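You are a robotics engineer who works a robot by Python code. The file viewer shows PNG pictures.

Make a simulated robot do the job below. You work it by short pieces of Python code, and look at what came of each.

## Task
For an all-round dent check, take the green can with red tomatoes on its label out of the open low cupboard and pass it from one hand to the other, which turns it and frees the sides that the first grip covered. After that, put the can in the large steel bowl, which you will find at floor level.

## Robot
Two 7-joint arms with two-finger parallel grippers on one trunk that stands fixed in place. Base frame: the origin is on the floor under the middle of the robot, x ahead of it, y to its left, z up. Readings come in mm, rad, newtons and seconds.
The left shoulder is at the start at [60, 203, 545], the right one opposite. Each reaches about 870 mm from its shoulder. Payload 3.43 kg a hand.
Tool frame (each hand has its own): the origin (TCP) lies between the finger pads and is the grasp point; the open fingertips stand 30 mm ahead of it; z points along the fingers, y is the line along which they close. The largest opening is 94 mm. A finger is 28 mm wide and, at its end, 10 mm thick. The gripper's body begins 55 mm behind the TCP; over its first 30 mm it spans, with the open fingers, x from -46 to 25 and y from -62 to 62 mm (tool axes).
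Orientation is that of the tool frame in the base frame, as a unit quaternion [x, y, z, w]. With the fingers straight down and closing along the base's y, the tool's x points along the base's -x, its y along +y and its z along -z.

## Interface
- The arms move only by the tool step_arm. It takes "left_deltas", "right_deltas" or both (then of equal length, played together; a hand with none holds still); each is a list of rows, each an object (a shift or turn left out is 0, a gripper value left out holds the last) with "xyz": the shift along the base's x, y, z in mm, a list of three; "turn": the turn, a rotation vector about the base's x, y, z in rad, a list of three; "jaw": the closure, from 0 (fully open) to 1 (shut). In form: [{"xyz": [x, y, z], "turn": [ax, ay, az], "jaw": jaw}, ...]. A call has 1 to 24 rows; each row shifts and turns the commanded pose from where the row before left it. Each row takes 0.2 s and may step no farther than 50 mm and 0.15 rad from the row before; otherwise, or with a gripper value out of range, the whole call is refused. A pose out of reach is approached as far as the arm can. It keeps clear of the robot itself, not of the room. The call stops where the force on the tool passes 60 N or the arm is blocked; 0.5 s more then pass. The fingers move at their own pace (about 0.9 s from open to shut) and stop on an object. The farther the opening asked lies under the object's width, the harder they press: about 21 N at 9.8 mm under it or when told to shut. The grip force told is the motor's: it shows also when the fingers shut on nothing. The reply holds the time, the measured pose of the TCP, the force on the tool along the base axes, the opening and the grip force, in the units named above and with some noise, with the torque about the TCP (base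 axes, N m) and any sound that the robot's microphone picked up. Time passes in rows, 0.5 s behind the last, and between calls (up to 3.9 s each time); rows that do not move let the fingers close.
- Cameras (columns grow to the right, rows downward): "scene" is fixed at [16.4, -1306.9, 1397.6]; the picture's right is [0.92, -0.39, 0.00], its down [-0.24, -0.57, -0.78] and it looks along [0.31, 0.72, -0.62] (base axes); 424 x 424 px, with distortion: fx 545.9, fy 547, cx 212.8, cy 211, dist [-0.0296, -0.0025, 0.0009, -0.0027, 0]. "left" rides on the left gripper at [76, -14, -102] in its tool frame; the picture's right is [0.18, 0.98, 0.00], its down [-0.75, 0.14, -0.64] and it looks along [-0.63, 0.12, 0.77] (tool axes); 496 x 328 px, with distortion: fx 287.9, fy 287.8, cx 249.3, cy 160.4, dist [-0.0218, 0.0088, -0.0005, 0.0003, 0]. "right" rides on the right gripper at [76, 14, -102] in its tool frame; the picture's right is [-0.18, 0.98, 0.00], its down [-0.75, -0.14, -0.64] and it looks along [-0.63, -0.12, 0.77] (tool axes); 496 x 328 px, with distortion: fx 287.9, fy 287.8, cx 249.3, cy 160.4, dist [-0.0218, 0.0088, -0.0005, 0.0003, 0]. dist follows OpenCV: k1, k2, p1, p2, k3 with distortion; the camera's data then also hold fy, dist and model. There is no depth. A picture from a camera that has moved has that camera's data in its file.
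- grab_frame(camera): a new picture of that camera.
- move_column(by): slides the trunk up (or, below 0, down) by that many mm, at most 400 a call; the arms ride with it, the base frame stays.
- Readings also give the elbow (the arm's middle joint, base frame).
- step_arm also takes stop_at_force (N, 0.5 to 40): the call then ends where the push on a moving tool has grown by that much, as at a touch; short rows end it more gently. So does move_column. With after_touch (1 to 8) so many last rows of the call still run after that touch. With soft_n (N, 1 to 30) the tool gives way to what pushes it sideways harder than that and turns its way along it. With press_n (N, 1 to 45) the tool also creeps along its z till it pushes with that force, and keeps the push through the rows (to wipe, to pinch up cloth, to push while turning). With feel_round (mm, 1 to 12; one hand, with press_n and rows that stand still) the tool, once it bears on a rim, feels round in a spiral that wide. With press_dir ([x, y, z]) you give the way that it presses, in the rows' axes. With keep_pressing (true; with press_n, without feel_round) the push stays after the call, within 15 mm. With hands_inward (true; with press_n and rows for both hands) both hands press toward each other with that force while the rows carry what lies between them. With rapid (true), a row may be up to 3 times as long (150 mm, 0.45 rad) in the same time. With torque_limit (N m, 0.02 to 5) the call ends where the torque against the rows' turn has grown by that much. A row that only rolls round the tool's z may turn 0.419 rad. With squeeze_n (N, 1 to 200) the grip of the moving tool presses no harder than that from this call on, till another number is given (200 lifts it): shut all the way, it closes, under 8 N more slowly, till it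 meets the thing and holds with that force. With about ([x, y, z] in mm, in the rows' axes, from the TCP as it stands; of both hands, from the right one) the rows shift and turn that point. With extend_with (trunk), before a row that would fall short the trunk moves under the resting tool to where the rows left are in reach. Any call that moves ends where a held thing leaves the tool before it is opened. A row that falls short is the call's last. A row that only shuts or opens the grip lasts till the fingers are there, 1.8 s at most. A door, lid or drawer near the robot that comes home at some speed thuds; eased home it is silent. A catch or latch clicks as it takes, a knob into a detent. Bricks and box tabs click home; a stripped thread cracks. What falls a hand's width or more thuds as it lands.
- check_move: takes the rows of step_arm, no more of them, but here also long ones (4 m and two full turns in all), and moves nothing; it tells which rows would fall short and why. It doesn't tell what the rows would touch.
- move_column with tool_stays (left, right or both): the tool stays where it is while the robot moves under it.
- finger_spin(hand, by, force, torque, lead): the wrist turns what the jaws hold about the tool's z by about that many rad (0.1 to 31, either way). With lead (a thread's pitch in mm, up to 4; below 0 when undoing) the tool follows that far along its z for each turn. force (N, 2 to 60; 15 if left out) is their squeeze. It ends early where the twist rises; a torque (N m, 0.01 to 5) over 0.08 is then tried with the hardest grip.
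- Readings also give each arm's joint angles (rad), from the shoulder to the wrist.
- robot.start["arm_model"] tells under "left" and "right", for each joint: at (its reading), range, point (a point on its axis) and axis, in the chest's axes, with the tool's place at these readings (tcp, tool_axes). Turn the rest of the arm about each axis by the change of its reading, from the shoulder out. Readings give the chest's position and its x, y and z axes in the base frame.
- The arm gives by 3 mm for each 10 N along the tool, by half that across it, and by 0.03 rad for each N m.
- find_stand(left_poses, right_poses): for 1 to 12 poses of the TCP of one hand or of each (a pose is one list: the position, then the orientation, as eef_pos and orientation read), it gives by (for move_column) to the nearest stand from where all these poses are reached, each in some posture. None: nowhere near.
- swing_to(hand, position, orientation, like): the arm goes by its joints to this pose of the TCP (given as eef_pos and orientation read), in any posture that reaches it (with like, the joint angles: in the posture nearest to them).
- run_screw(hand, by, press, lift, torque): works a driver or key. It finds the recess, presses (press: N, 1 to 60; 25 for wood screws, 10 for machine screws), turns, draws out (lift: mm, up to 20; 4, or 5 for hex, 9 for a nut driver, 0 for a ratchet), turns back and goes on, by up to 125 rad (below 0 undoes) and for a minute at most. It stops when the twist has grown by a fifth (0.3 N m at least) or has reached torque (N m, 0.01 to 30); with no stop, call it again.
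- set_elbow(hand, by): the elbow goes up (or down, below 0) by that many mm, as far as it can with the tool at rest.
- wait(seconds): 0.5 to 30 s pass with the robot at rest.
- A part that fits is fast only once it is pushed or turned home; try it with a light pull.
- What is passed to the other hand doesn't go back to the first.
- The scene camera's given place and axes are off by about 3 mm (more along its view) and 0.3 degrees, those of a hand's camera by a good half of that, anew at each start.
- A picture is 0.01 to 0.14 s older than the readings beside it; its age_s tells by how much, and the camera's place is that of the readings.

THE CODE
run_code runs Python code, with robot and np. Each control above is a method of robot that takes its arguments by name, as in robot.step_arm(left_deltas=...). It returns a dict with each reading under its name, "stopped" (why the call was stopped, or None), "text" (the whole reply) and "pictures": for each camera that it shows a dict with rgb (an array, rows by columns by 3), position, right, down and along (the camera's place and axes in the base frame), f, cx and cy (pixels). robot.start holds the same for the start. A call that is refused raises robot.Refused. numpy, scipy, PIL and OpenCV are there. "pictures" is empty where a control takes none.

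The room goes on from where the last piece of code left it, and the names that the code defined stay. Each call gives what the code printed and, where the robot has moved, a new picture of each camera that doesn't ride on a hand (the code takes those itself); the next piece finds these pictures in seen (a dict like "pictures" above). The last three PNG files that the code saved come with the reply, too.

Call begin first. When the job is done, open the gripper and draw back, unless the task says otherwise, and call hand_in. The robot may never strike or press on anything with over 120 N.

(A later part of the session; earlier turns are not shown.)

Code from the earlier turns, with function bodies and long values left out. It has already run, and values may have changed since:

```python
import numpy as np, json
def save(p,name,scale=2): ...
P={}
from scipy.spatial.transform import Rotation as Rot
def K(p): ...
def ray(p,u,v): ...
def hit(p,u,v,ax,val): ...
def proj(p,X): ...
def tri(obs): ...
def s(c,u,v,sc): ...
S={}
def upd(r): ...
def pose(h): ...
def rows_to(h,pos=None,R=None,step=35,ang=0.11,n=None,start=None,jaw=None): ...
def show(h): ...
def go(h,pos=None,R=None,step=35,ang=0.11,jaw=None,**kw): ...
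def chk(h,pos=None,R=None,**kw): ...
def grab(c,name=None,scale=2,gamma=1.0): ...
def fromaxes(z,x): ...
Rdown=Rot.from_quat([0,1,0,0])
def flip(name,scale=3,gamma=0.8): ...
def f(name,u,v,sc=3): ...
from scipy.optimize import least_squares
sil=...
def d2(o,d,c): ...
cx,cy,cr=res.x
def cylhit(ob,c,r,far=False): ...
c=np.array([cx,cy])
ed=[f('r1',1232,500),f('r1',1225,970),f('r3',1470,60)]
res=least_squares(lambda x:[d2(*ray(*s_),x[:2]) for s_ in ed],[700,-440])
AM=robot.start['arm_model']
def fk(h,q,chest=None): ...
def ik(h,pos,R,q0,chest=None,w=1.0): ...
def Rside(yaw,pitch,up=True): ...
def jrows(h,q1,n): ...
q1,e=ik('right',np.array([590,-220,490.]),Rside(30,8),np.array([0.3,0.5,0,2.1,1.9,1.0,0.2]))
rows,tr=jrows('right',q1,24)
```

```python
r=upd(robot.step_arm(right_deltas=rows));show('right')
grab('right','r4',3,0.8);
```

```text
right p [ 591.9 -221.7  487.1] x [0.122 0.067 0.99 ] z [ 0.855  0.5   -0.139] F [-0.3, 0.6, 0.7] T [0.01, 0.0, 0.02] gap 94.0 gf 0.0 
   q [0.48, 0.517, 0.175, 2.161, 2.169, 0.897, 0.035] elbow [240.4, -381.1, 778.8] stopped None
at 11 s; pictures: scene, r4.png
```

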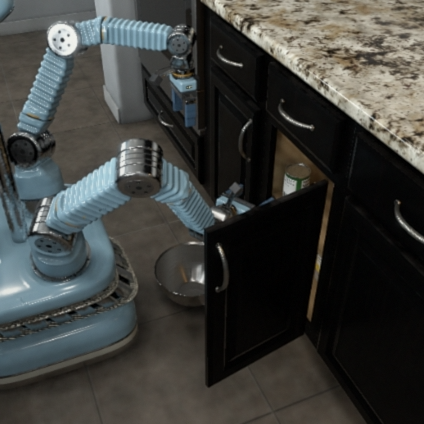

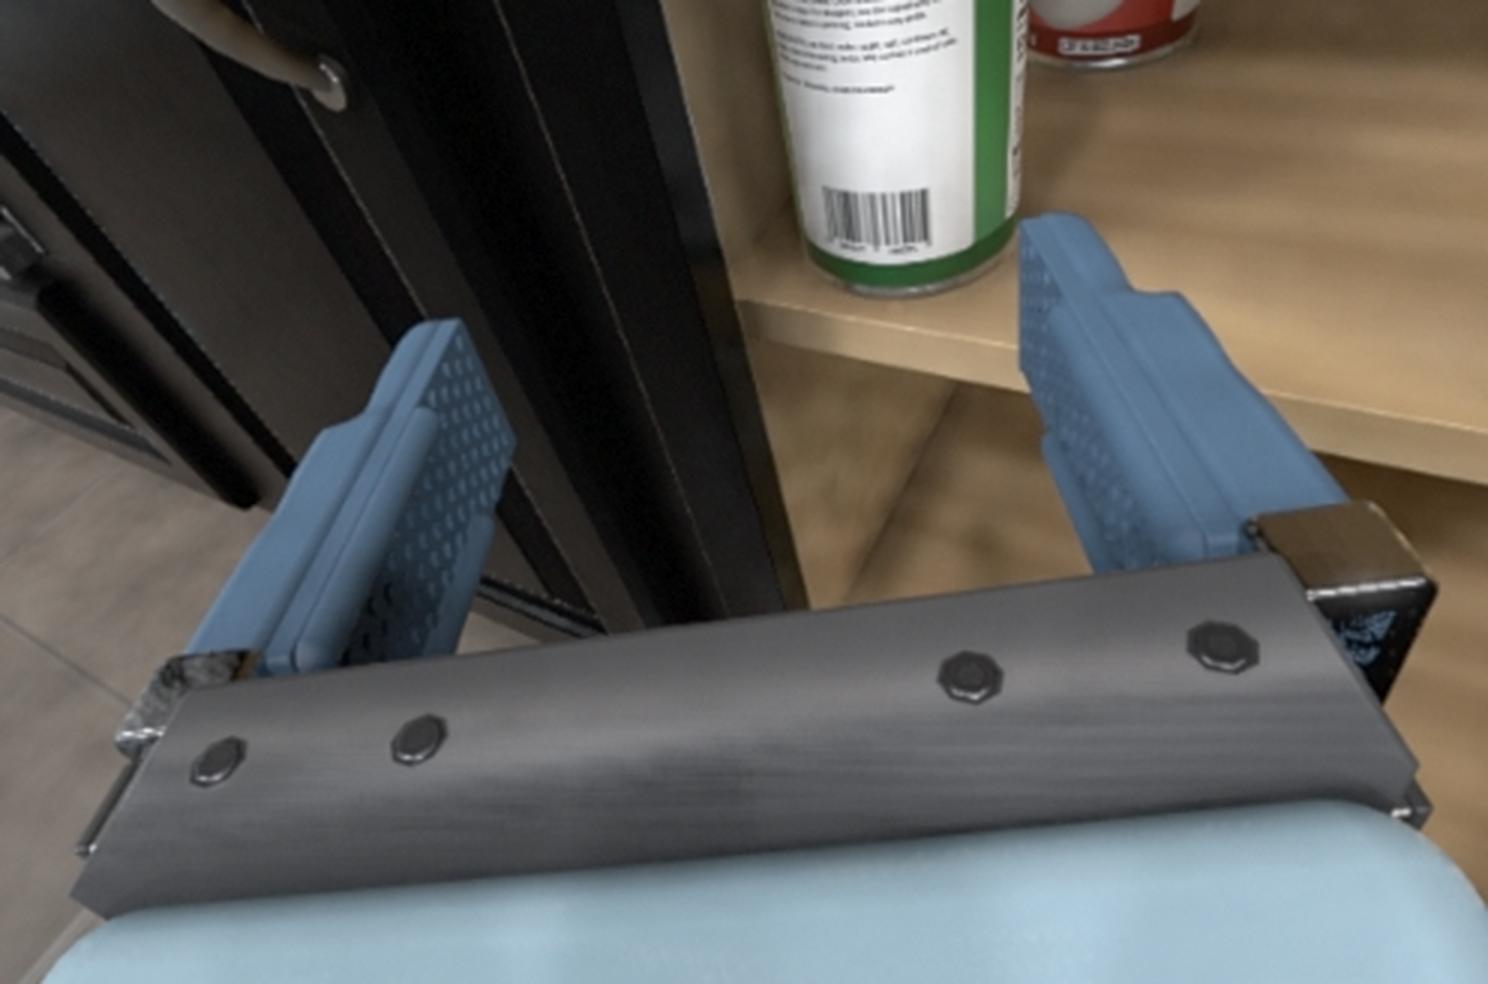

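```python
def g(name,u,v,sc=3): return (P[name],(u+.5)/sc-.5,(v+.5)/sc-.5)
sil4=[g('r4',764,10),g('r4',803,235),g('r4',1029,10),g('r4',1021,200)]
res=least_squares(lambda x:[abs(d2(*ray(*s_),x[:2]))-x[2] for s_ in sil+sil4],[770,-187,37]);print(res.x,res.fun)
c=res.x[:2];cr=res.x[2]
print('bottom',cylhit(g('r4',900,298),c,cr))
print('shelf edge',[hit(*g('r4',u,v),2,397) for u,v in [(740,300),(1010,343),(1480,428)]])
print('wall',[hit(*g('r4',u,v),2,397) for u,v in [(735,258),(785,205)]])
print('post rear',[hit(*g('r4',u,v),1,-138) for u,v in [(662,5),(738,310),(808,605)]])
print('post front',[hit(*g('r4',u,v),1,-138) for u,v in [(622,20),(700,305),(785,605)]])
def gp(s_,yaw,z,lat=0):
    y=np.radians(yaw);return np.r_[c+s_*np.array([np.cos(y),np.sin(y)])+lat*np.array([-np.sin(y),np.cos(y)]),z],Rside(yaw,8)
go('right',*gp(-115,36,462),step=25)
grab('right','r5',3,0.8);
```

```text
[ 770.488 -173.77    36.702] [-0.77  -1.756  1.862  1.125 -1.694 -2.552  2.178  1.465 -0.487 -0.066
 -1.046 -0.13   3.967  3.389 -2.819 -2.665]
bottom [ 734.554 -181.241  401.491]
shelf edge [array([ 725.052, -124.603,  397.   ]), array([ 727.498, -219.727,  397.   ]), array([ 727.139, -337.364,  397.   ])]
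wall [array([ 747.482, -109.954,  397.   ]), array([ 784.484, -112.349,  397.   ])]
post rear [array([ 704.512, -138.   ,  504.054]), array([ 705.052, -138.   ,  410.402]), array([ 703.477, -138.   ,  240.221])]
post front [array([ 688.35 , -138.   ,  507.207]), array([ 687.459, -138.   ,  425.618]), array([ 687.518, -138.   ,  262.926])]
right p [ 677.9 -239.2  464.1] x [0.117 0.083 0.99 ] z [ 0.805  0.576 -0.144] F [-0.7, 0.0, -0.3] T [0.03, 0.02, 0.01] gap 94.0 gf 0.0 
   q [0.473, 0.733, 0.173, 1.752, 1.868, 0.81, 0.323] elbow [292.9, -387.9, 725.2] stopped None
at 12 s; pictures: scene, r5.png
```

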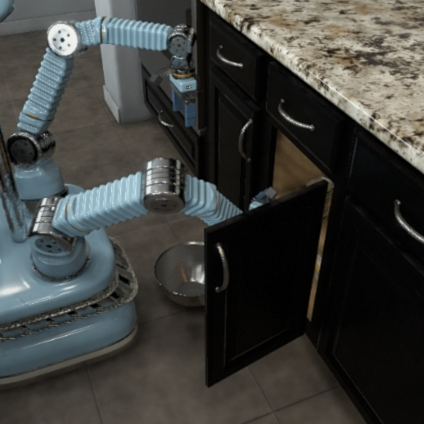

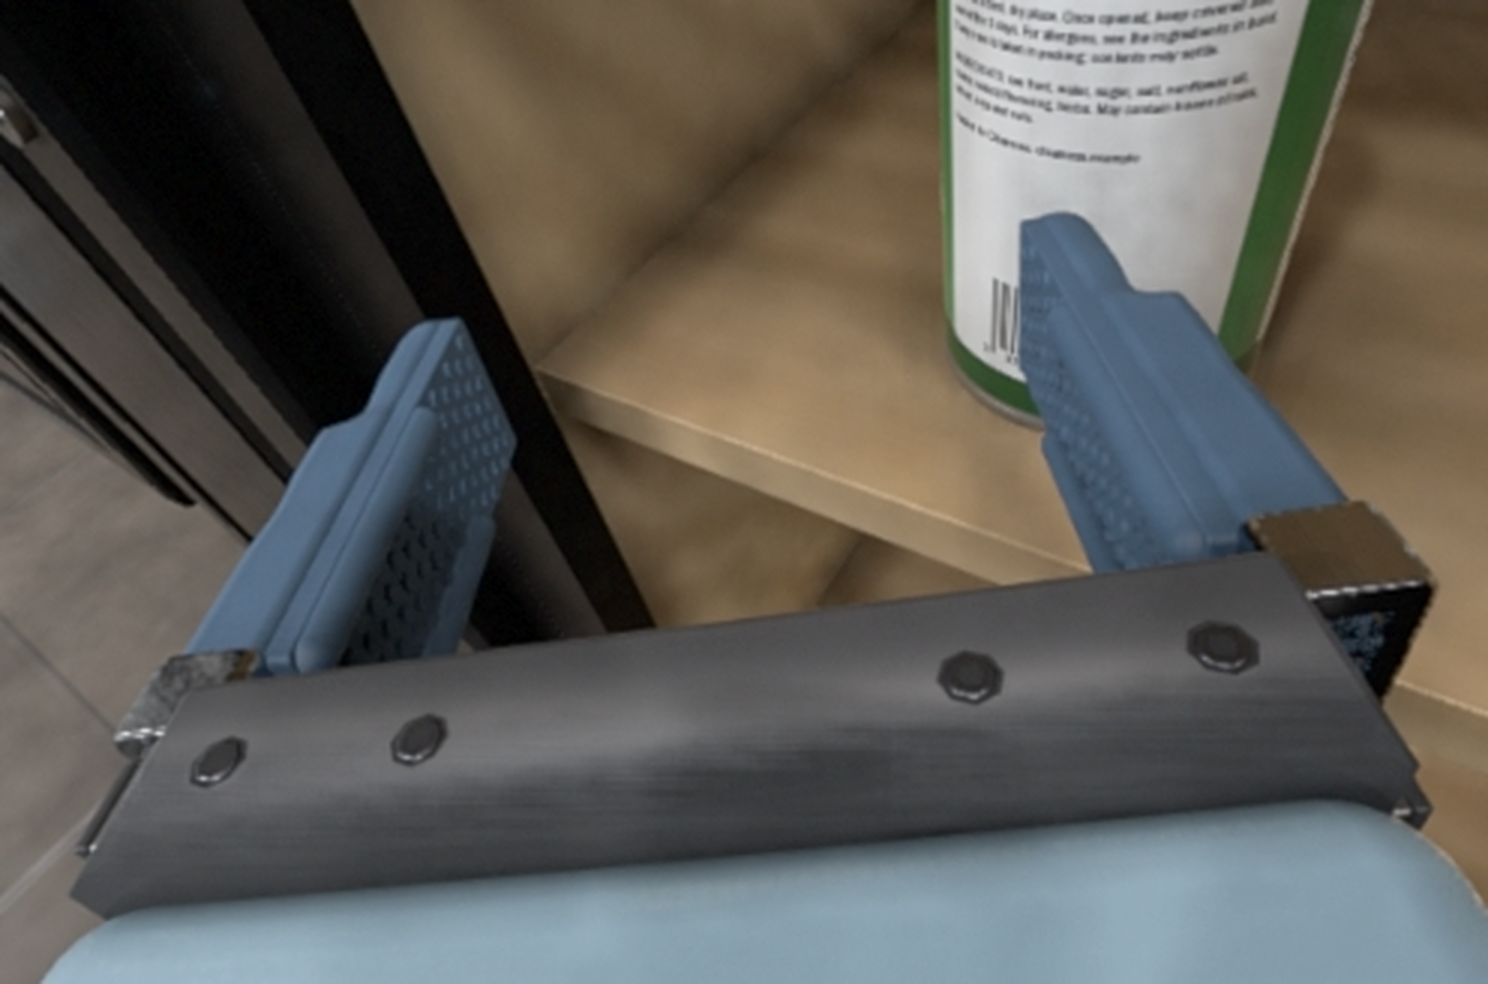

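```python
print(r['text'])
sil5=[g('r5',937,10),g('r5',946,330),g('r5',1369,10),g('r5',1262,350)]
res=least_squares(lambda x:[abs(d2(*ray(*s_),x[:2]))-37 for s_ in sil5],[790,-240]);print(res.x,res.fun)
print([hit(*g('r5',u,v),2,399) for u,v in [(955,372),(990,408),(1035,428)]])
print('post rear',[hit(*g('r5',u,v),1,-138) for u,v in [(352,5),(540,375),(655,622)]])
print('shelf edge',[hit(*g('r5',u,v),2,397) for u,v in [(540,370),(1070,568),(1480,716)]])
r=upd(robot.wait(seconds=2));print(r['text'])
grab('right','r6',3,0.8);grab('scene','s6',3,0.7);
```

```text
time_s: 10.6
left_eef_pos: [500.8, 56.8, 652.4]
left_orientation: [0.0, 1.0, 0.001, 0.0]
left_ft_force: [0.1, 0.5, -0.7]
left_wrist_torque: [-0.02, 0.02, -0.01]
left_finger_gap: 94.1
left_gripper_force: 0.0
left_joint angles: [-0.52, 0.466, -0.016, 1.358, -0.3, 1.496, 0.555]
left_elbow: [221.6, 216.7, 847.0]
right_eef_pos: [591.9, -221.7, 487.1]
right_orientation: [0.729, 0.196, 0.633, -0.173]
right_ft_force: [-0.3, 0.6, 0.7]
right_wrist_torque: [0.01, 0.0, 0.02]
right_finger_gap: 94.0
right_gripper_force: 0.0
right_joint angles: [0.48, 0.517, 0.175, 2.161, 2.169, 0.897, 0.035]
right_elbow: [240.4, -381.1, 778.8]
right joints allow a turn about the tool's z of: [4.189, -4.189]
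trunk travel left (down, up): [-100.0, 150.0]
chest position: [0.8, -1.1, 544.8]
chest axes: [[1.0, 0.0, -0.0025], [0.0, 1.0, 0.0008], [0.0025, -0.0008, 1.0]]
[ 790.08  -255.488] [ 0.186 -0.189 -0.283  0.28 ]
[array([ 767.171, -228.024,  399.   ]), array([ 758.41 , -241.416,  399.   ]), array([ 756.24 , -253.697,  399.   ])]
post rear [array([ 707.04 , -138.   ,  509.099]), array([ 709.102, -138.   ,  415.863]), array([ 707.574, -138.   ,  296.862])]
shelf edge [array([ 724.148, -113.888,  397.   ]), array([ 722.739, -274.855,  397.   ]), array([ 723.125, -345.853,  397.   ])]
time_s: 14.4
left_eef_pos: [500.9, 56.7, 652.4]
left_orientation: [0.0, 1.0, 0.001, 0.0]
left_ft_force: [0.1, 0.1, 0.2]
left_mean force: [-0.17, -0.29, -0.09]
left_wrist_torque: [0.01, 0.01, 0.01]
left_finger_gap: 94.1
left_gripper_force: 0.1
left_joint angles: [-0.52, 0.466, -0.016, 1.358, -0.3, 1.496, 0.555]
left_elbow: [221.5, 213.5, 851.1]
right_eef_pos: [677.8, -239.3, 464.0]
right_orientation: [0.72, 0.231, 0.623, -0.2]
right_ft_force: [1.1, -0.4, 0.3]
right_mean force: [-0.01, 0.02, 0.1]
right_wrist_torque: [-0.01, 0.01, -0.04]
right_finger_gap: 94.0
right_gripper_force: 0.0
right_joint angles: [0.473, 0.733, 0.173, 1.752, 1.868, 0.81, 0.323]
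right_elbow: [292.9, -387.9, 725.2]
trunk travel left (down, up): [-100.0, 150.0]
chest position: [0.9, -1.1, 544.8]
chest axes: [[1.0, 0.0, -0.0028], [0.0, 1.0, 0.0009], [0.0028, -0.0009, 1.0]]
at 14 s; pictures: scene, r6.png, s6.png
```

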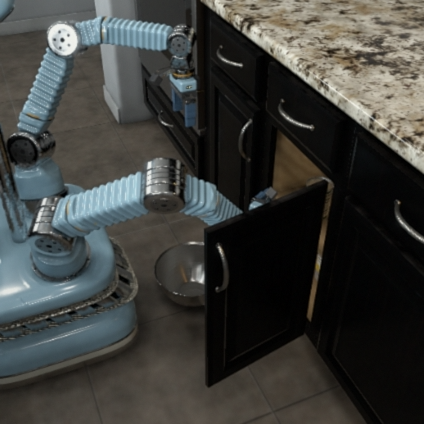

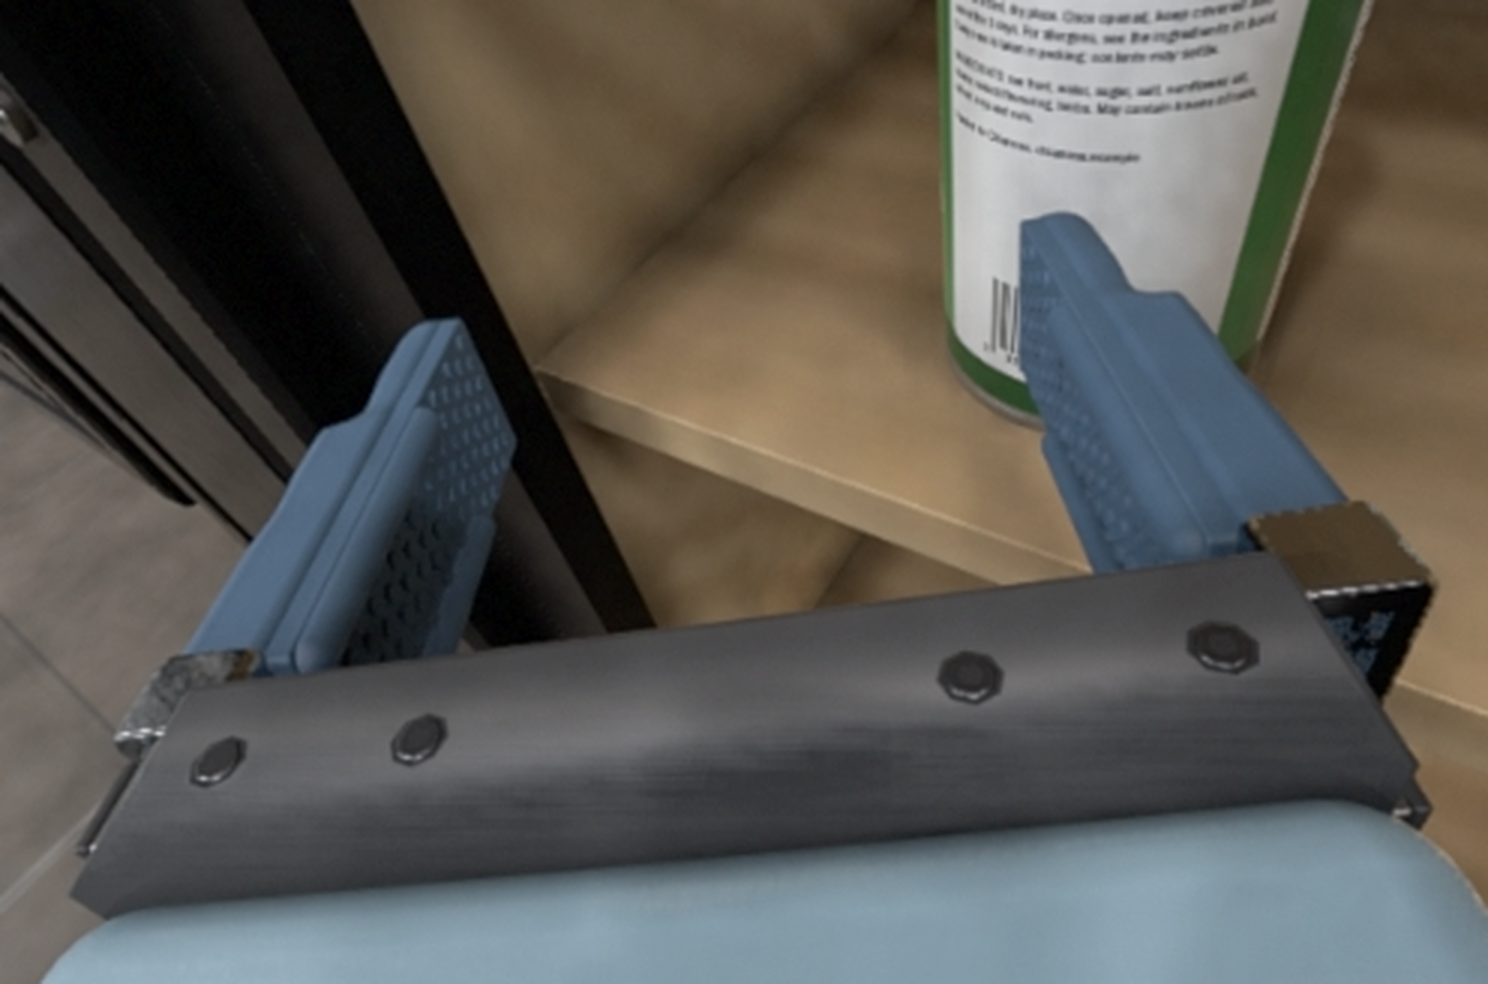

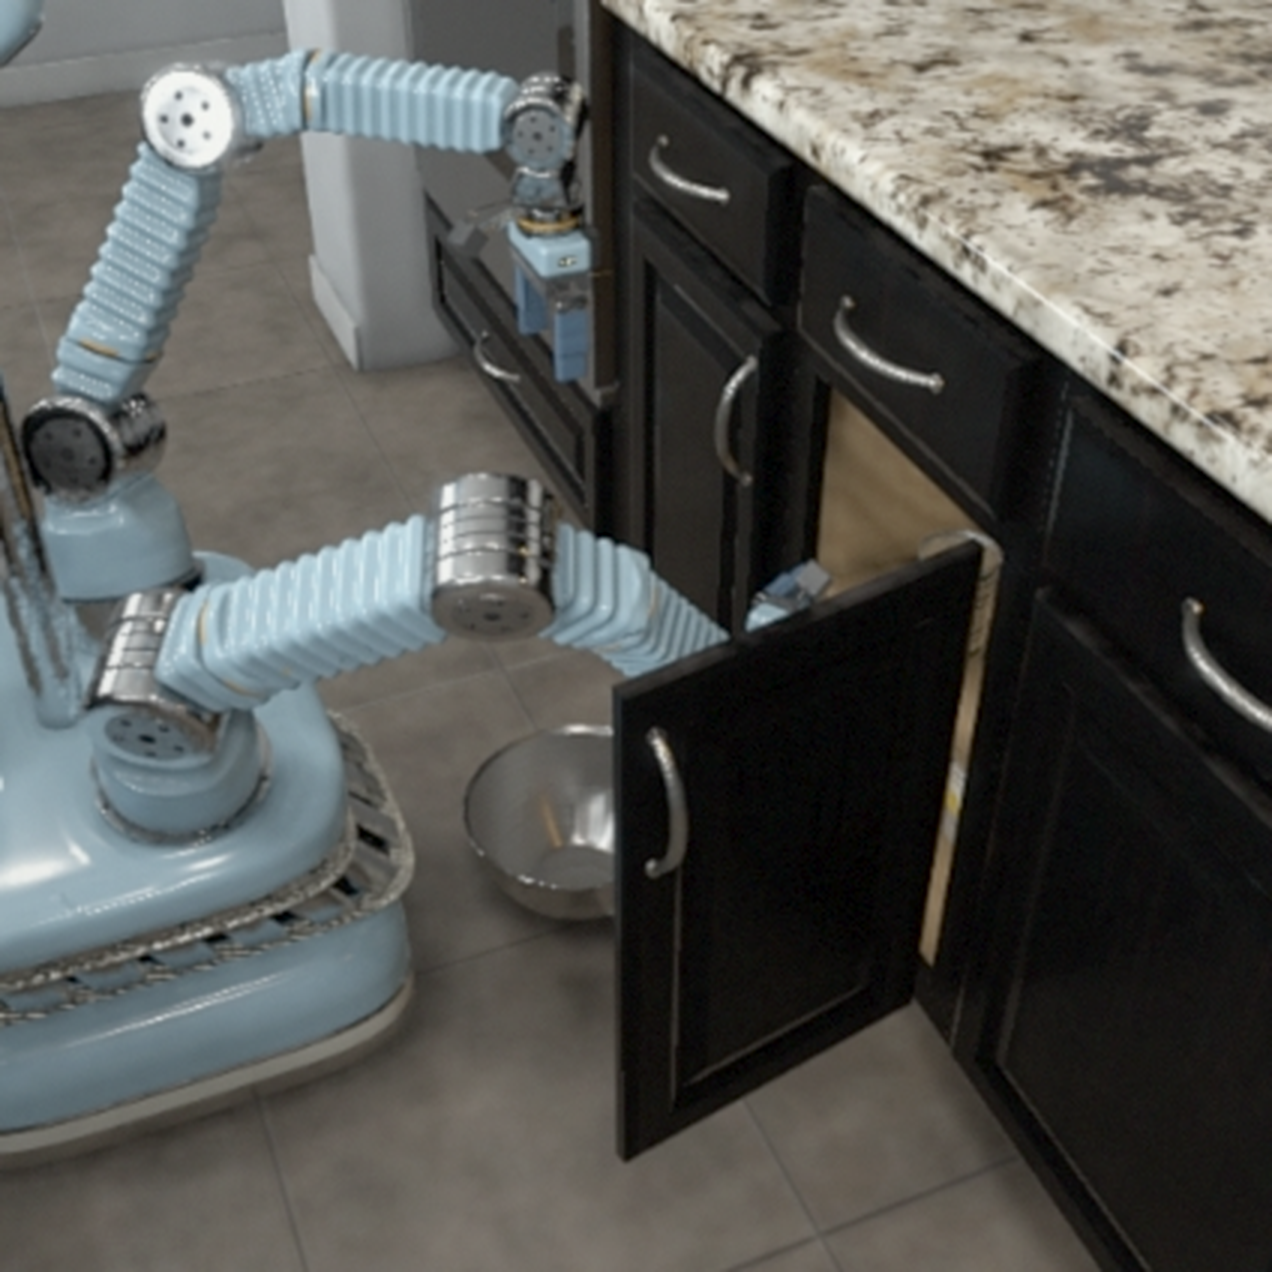

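```python
c=np.array([790.,-255.5])
go('right',*gp(-115,15,460),step=20,ang=0.08)
grab('right','r7',3,0.8);
```

```text
right p [ 676.6 -286.4  456.4] x [0.135 0.037 0.99 ] z [ 0.955  0.263 -0.139] F [0.0, -0.2, 0.8] T [0.0, -0.01, 0.01] gap 94.0 gf 0.1 
   q [0.443, 0.693, 0.134, 1.892, 2.433, 0.845, -0.054] elbow [285.0, -379.9, 736.3] stopped None
at 16 s; pictures: scene, r7.png
```

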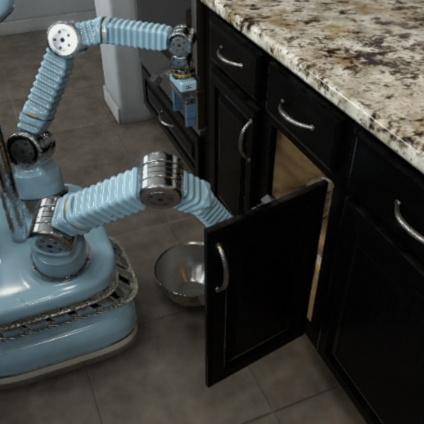

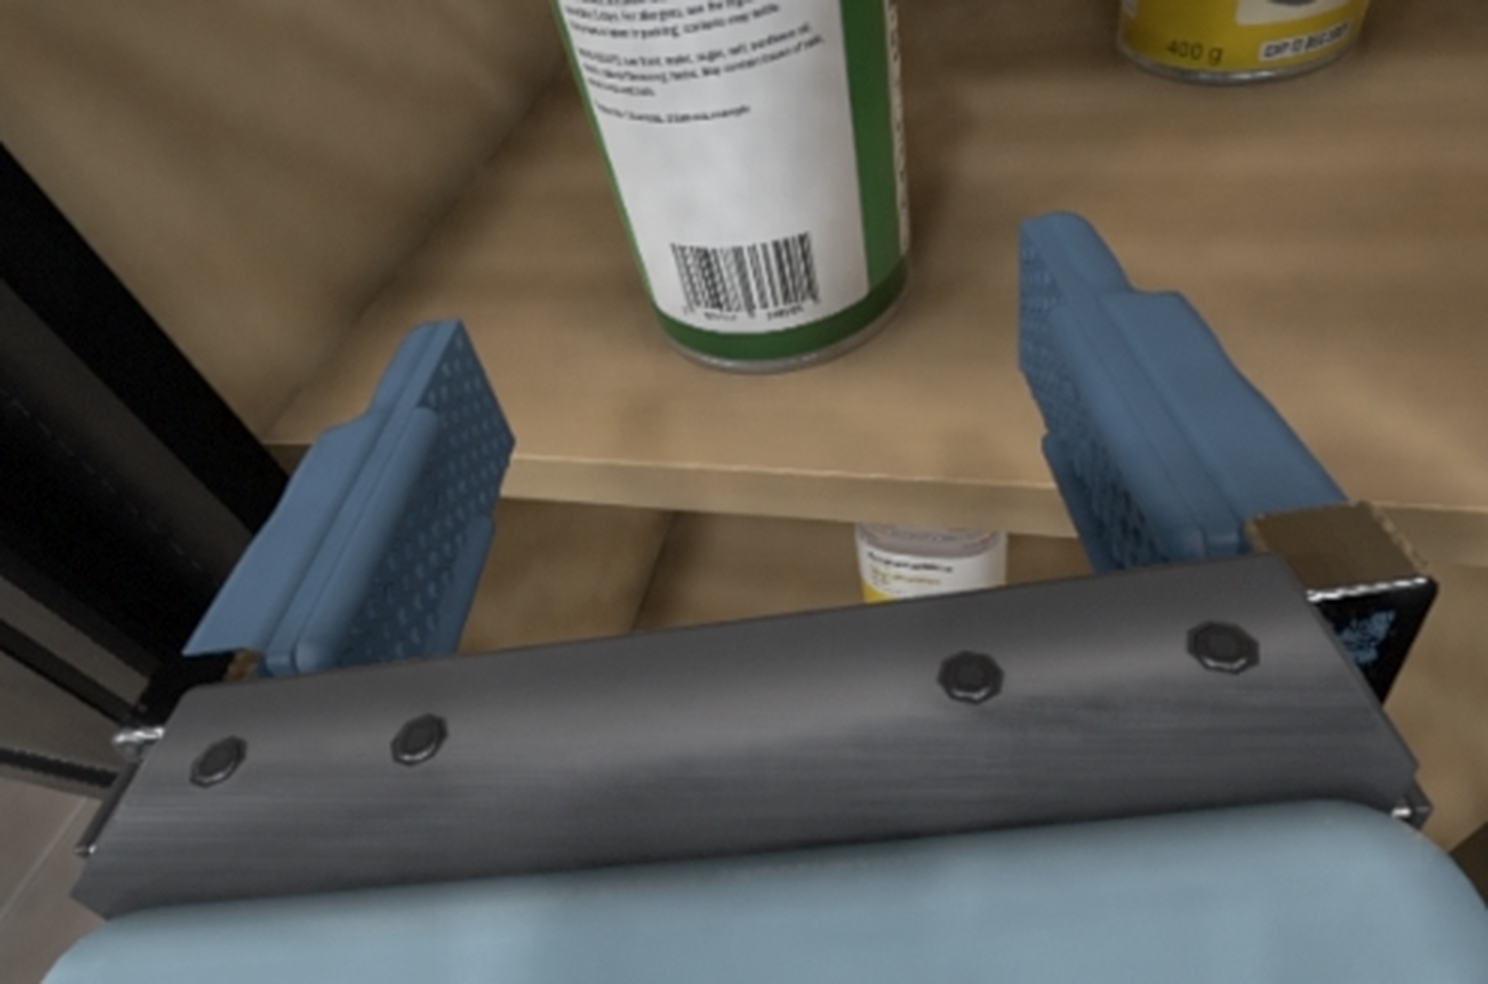

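```python
sil7=[g('r7',553,5),g('r7',659,315),g('r7',897,5),g('r7',909,255)]
res=least_squares(lambda x:[abs(d2(*ray(*s_),x[:2]))-37 for s_ in sil7],[790,-240]);print(res.x,res.fun)
res=least_squares(lambda x:[abs(d2(*ray(*s_),x[:2]))-x[2] for s_ in sil7+sil5],[790,-240,37]);print(res.x,res.fun)
c=res.x[:2];print(cylhit(g('r7',770,373),c,res.x[2]))
go('right',*gp(-55,15,450),step=12,stop_at_force=5)
grab('right','r8',3,0.8);
```

```text
[ 793.376 -256.935] [ 0.597 -0.609  0.267 -0.279]
[ 817.12  -248.67    42.004] [-0.163 -1.513 -0.044 -0.654  1.048  0.615  0.031  0.68 ]
[ 775.519 -254.474  380.767]
right p [ 765.8 -261.9  450.7] x [0.133 0.035 0.99 ] z [ 0.957  0.256 -0.138] F [-0.1, -0.1, 0.6] T [0.03, -0.01, -0.03] gap 94.0 gf 0.0 
   q [0.347, 0.878, 0.152, 1.546, 2.456, 0.679, -0.005] elbow [331.9, -353.6, 694.0] stopped None
at 20 s; pictures: scene, r8.png
```

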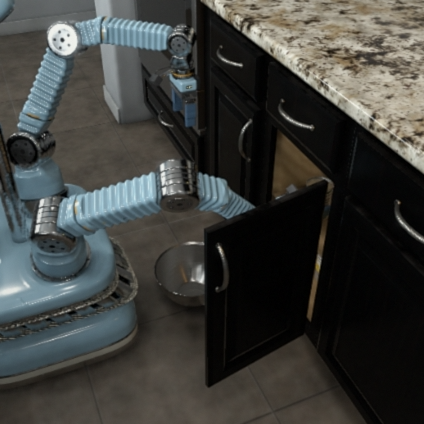

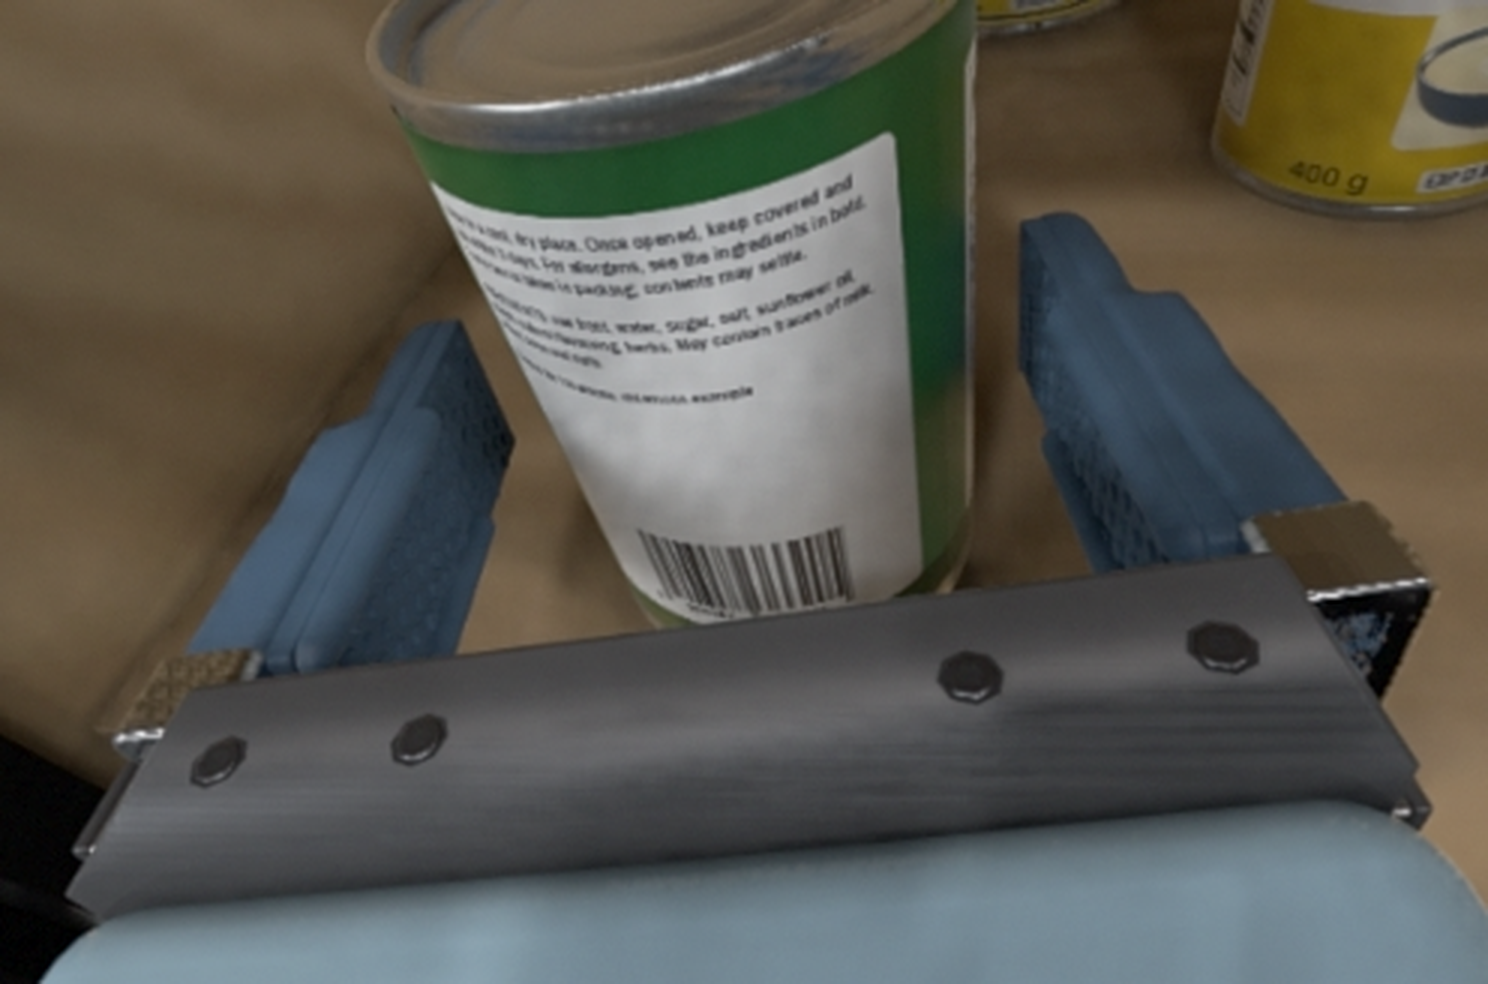

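```python
sil8=[g('r8',403,130),g('r8',640,600),g('r8',978,60),g('r8',972,520)]
for nm,ss in (('8',sil8),('78',sil8+sil7)):
    res=least_squares(lambda x:[abs(d2(*ray(*s_),x[:2]))-36.5 for s_ in ss],[790,-255]);print(nm,res.x,res.fun)
res=least_squares(lambda x:[abs(d2(*ray(*s_),x[:2]))-x[2] for s_ in sil8+sil7],[790,-255,37]);print(res.x,res.fun)
print('top',cylhit(g('r8',650,88),res.x[:2],res.x[2]+.5),'bottom',cylhit(g('r7',770,373),res.x[:2],res.x[2]))
p,R=pose('right');print(R.inv().apply(np.r_[res.x[:2],p[2]]-p))
```

```text
8 [ 790.426 -257.254] [ 0.289 -0.292  0.166 -0.169]
78 [ 790.443 -257.6  ] [ 0.565 -0.015 -0.181 -0.516  0.262 -0.927  0.538  0.001]
[ 788.957 -258.142   36.081] [ 0.447 -0.125 -0.216 -0.546  0.437 -0.743  0.639  0.106]
top [ 753.64  -267.674  510.54 ] bottom [ 753.21  -263.034  401.003]
[ 3.221  2.356 23.118]
at 20 s; pictures: none, as the robot has not moved
```

```python
c=np.array([789.5,-257.7])
go('right',*gp(-6,15,448),step=6,stop_at_force=5)
r=upd(robot.step_arm(right_deltas=[{'jaw':1.0},{},{}]));show('right')
grab('right','r9',2,0.8);
```

```text
right p [ 782.8 -259.3  448.7] x [0.131 0.034 0.991] z [ 0.958  0.254 -0.135] F [-1.2, -1.0, -0.4] T [0.01, 0.0, 0.02] gap 94.0 gf 0.1 
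   q [0.333, 0.925, 0.157, 1.459, 2.442, 0.641, 0.016] elbow [340.8, -353.2, 678.6] stopped None
right p [ 782.8 -259.7  448.7] x [0.135 0.035 0.99 ] z [ 0.956  0.259 -0.139] F [-1.2, 0.8, -0.6] T [0.22, 0.03, 0.06] gap 77.5 gf 21.0 
   q [0.335, 0.925, 0.157, 1.459, 2.435, 0.637, 0.021] elbow [340.8, -353.2, 678.6] stopped None
at 22 s; pictures: scene, r9.png
```

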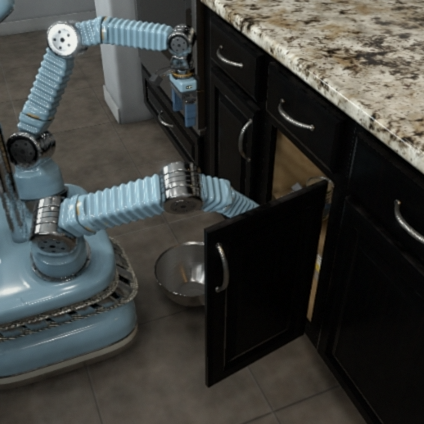

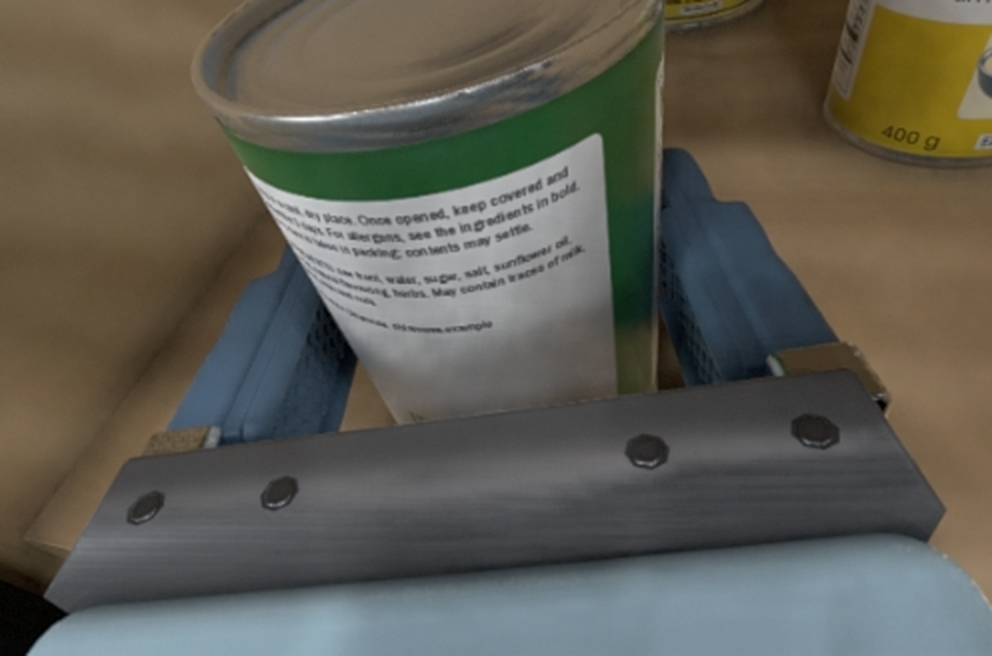

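```python
pg,Rg=pose('right')
can_in_R=Rg.inv().apply(np.r_[c,455.5]-pg); axis_in_R=Rg.inv().apply([0,0,1]);print(can_in_R,axis_in_R)
go('right',pg+[0,0,22],step=6)
r=upd(robot.wait(seconds=0.6));print(r['right_mean force'],r['right_finger_gap'])
grab('right','r10',2,0.8)
if r['right_mean force'][2]<-2 and r['right_finger_gap']>70:
    go('right',[590,-250,480],step=20)
    grab('right','r11',2,0.8)
```

```text
[ 7.707 -0.189  5.974] [ 0.99  -0.001 -0.139]
right p [ 783.3 -260.8  469.6] x [0.137 0.039 0.99 ] z [ 0.956  0.255 -0.143] F [0.3, 0.0, -5.0] T [-0.02, 0.03, 0.0] gap 77.5 gf 21.3 
   q [0.34, 0.876, 0.188, 1.475, 2.44, 0.59, 0.012] elbow [332.3, -351.8, 693.1] stopped None
[-0.02, -0.23, -4.75] 77.5
right p [ 590.8 -249.6  481.9] x [0.137 0.041 0.99 ] z [ 0.956  0.256 -0.143] F [0.2, -0.1, -5.2] T [-0.04, 0.01, 0.0] gap 77.5 gf 20.8 
   q [0.4, 0.497, 0.115, 2.258, 2.569, 0.988, -0.188] elbow [244.5, -365.8, 788.9] stopped None
at 27 s; pictures: scene, r10.png, r11.png
```

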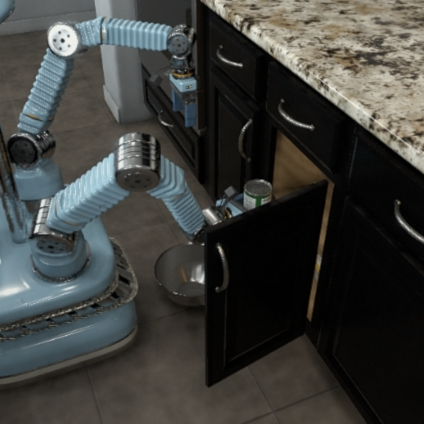

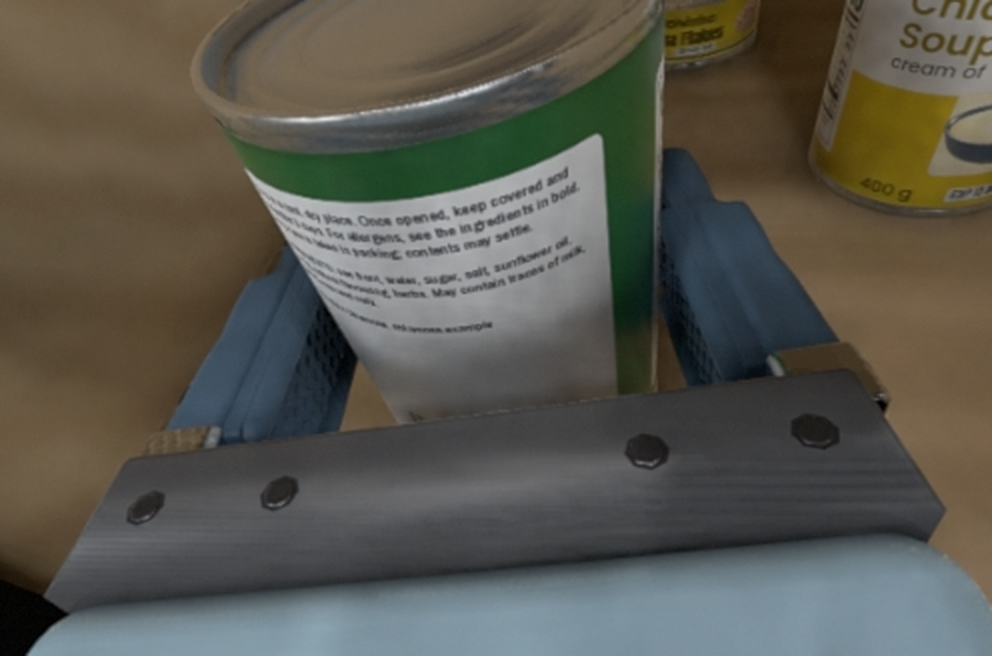

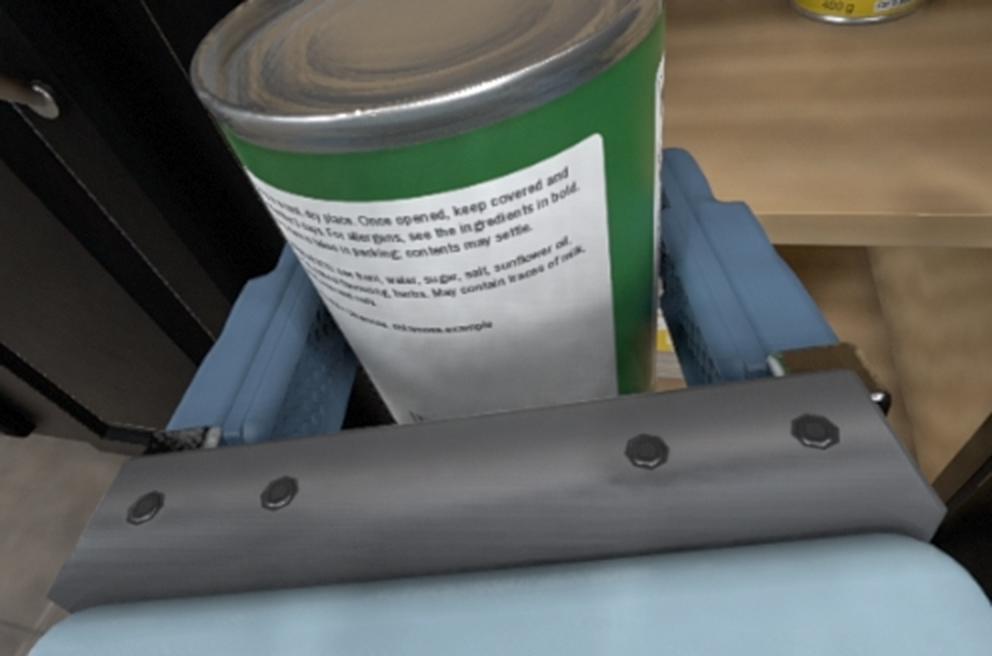

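```python
tgt=np.array([480,-70,450.]);Rt=Rside(90,8)
q,e=ik('right',tgt,Rt,np.array(S['right_joint angles']));print(q,e,fk('right',q)[2][[3,5]])
rr=chk('right',tgt,Rt,step=20,ang=0.08)
if 'every row' in rr['text']:
    go('right',tgt,Rt,step=20,ang=0.08)
    grab('left','l1',2,0.8);grab('scene','s7',3,0.7)
```

```text
[ 0.099  0.734 -0.136  1.957  1.222  1.294  0.445] 0.009400228016043639 [[ 316.416 -310.211  749.755]
 [ 479.918 -272.996  478.582]]
every row is in reach
right p [479.  -68.3 449.8] x [-0.001  0.131  0.991] z [ 0.007  0.991 -0.131] F [-1.3, -0.5, -4.3] T [-0.03, -0.01, 0.01] gap 77.5 gf 20.8 
   q [0.316, 0.731, 0.138, 1.965, 1.121, 1.15, 0.499] elbow [304.0, -350.6, 737.3] stopped None
at 31 s; pictures: scene, l1.png, s7.png
```

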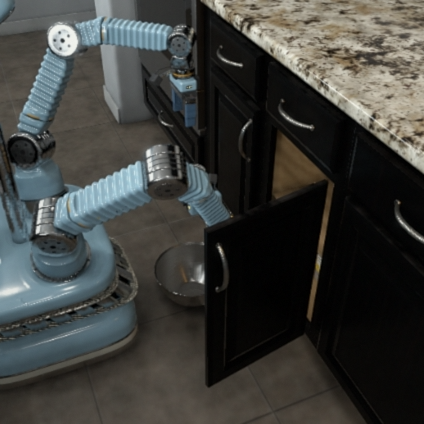

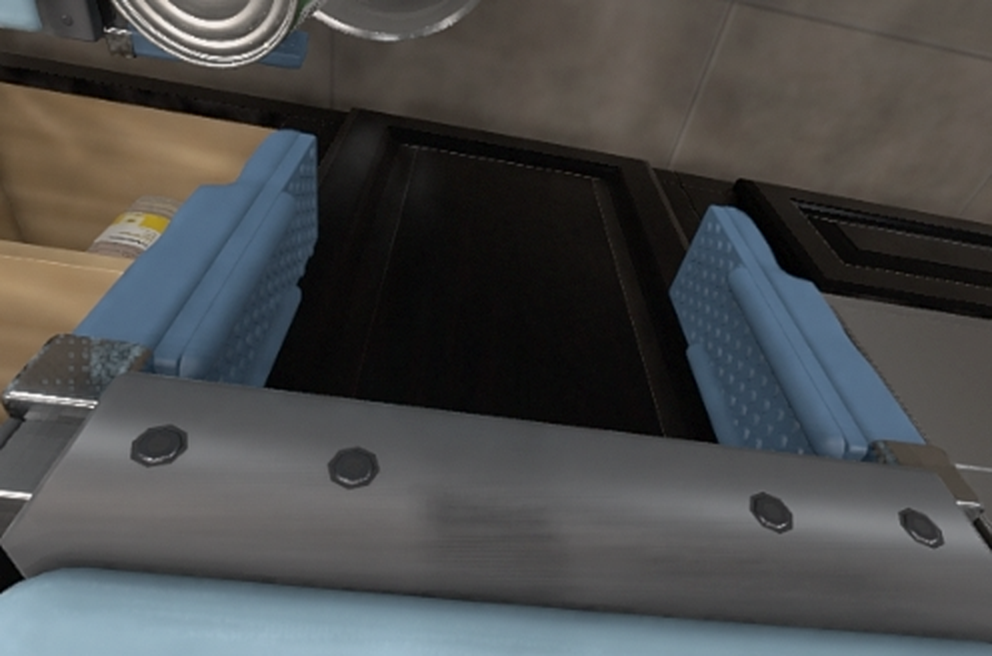

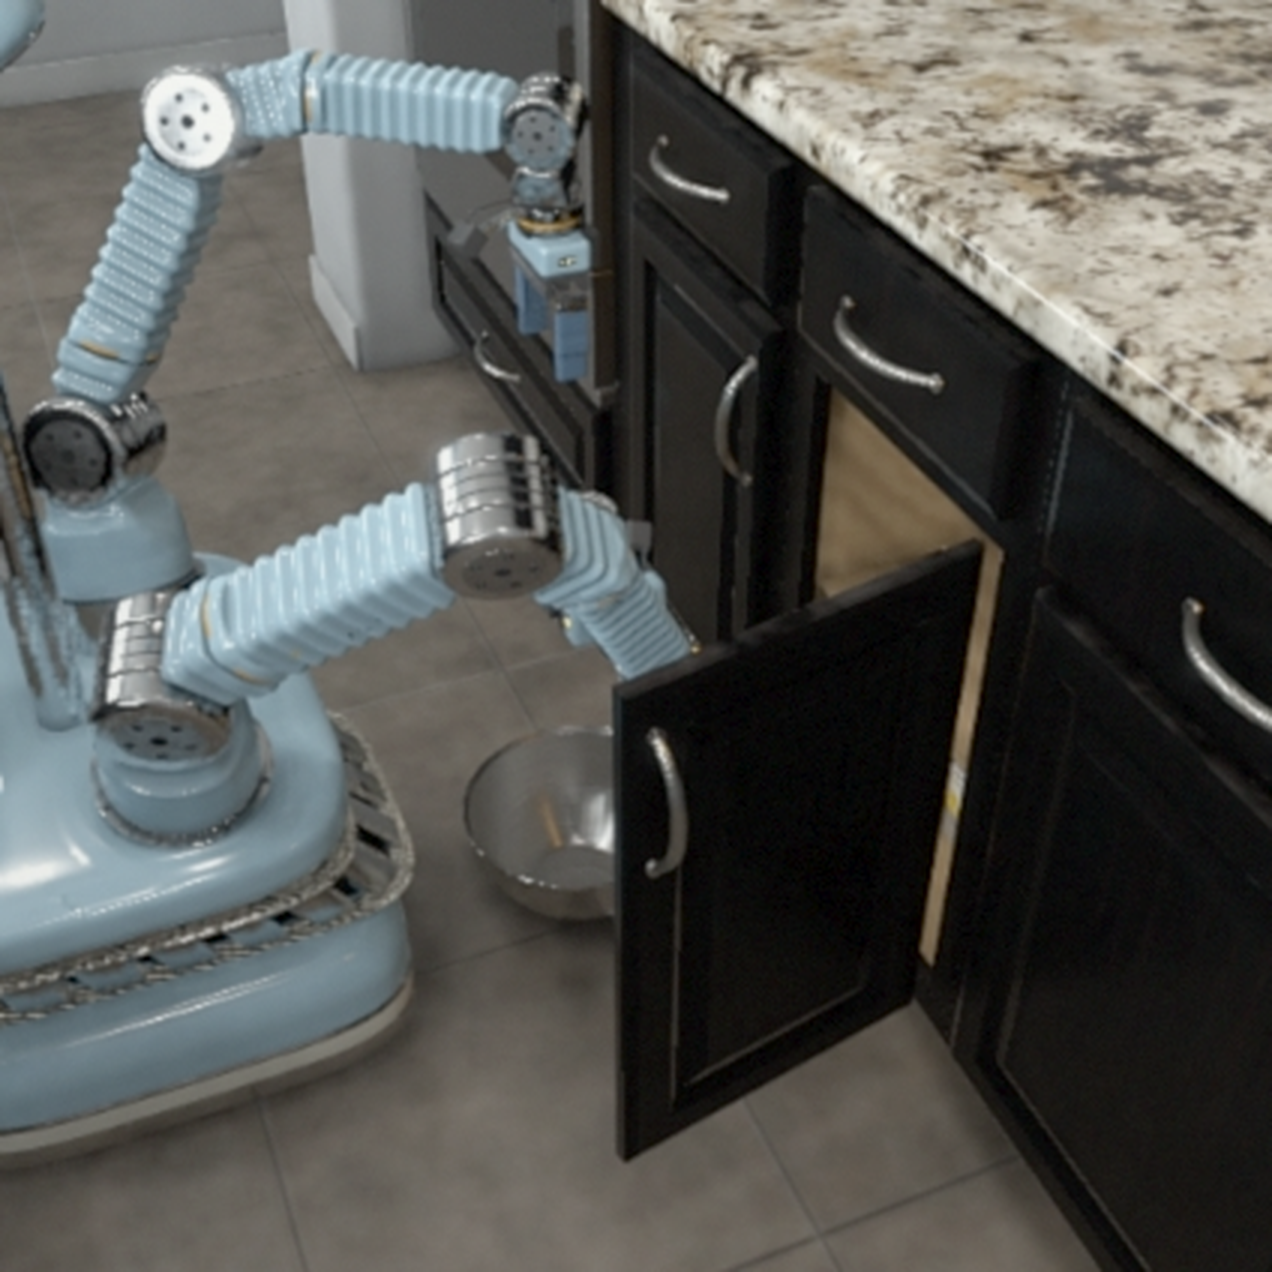

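```python
RL=Rot.from_rotvec([0,0,-1.1])*Rot.from_rotvec([0,-0.62,0])*Rdown
rr=chk('left',[420,70,505],RL)
if 'every row' in rr['text']:
    go('left',[420,70,505],RL,step=25,ang=0.09)
    P['l2']=grab('left');flip('l2')
```

```text
every row is in reach
left p [419.1  71.7 507.7] x [-0.376  0.722 -0.581] z [ 0.262 -0.518 -0.814] F [0.3, -0.6, -0.6] T [0.01, -0.01, 0.03] gap 94.1 gf 0.1 
   q [0.002, 0.133, 0.241, 2.316, 0.288, 0.4, -1.161] elbow [141.8, 312.4, 859.6] stopped None
at 34 s; pictures: scene, l2f.png
```

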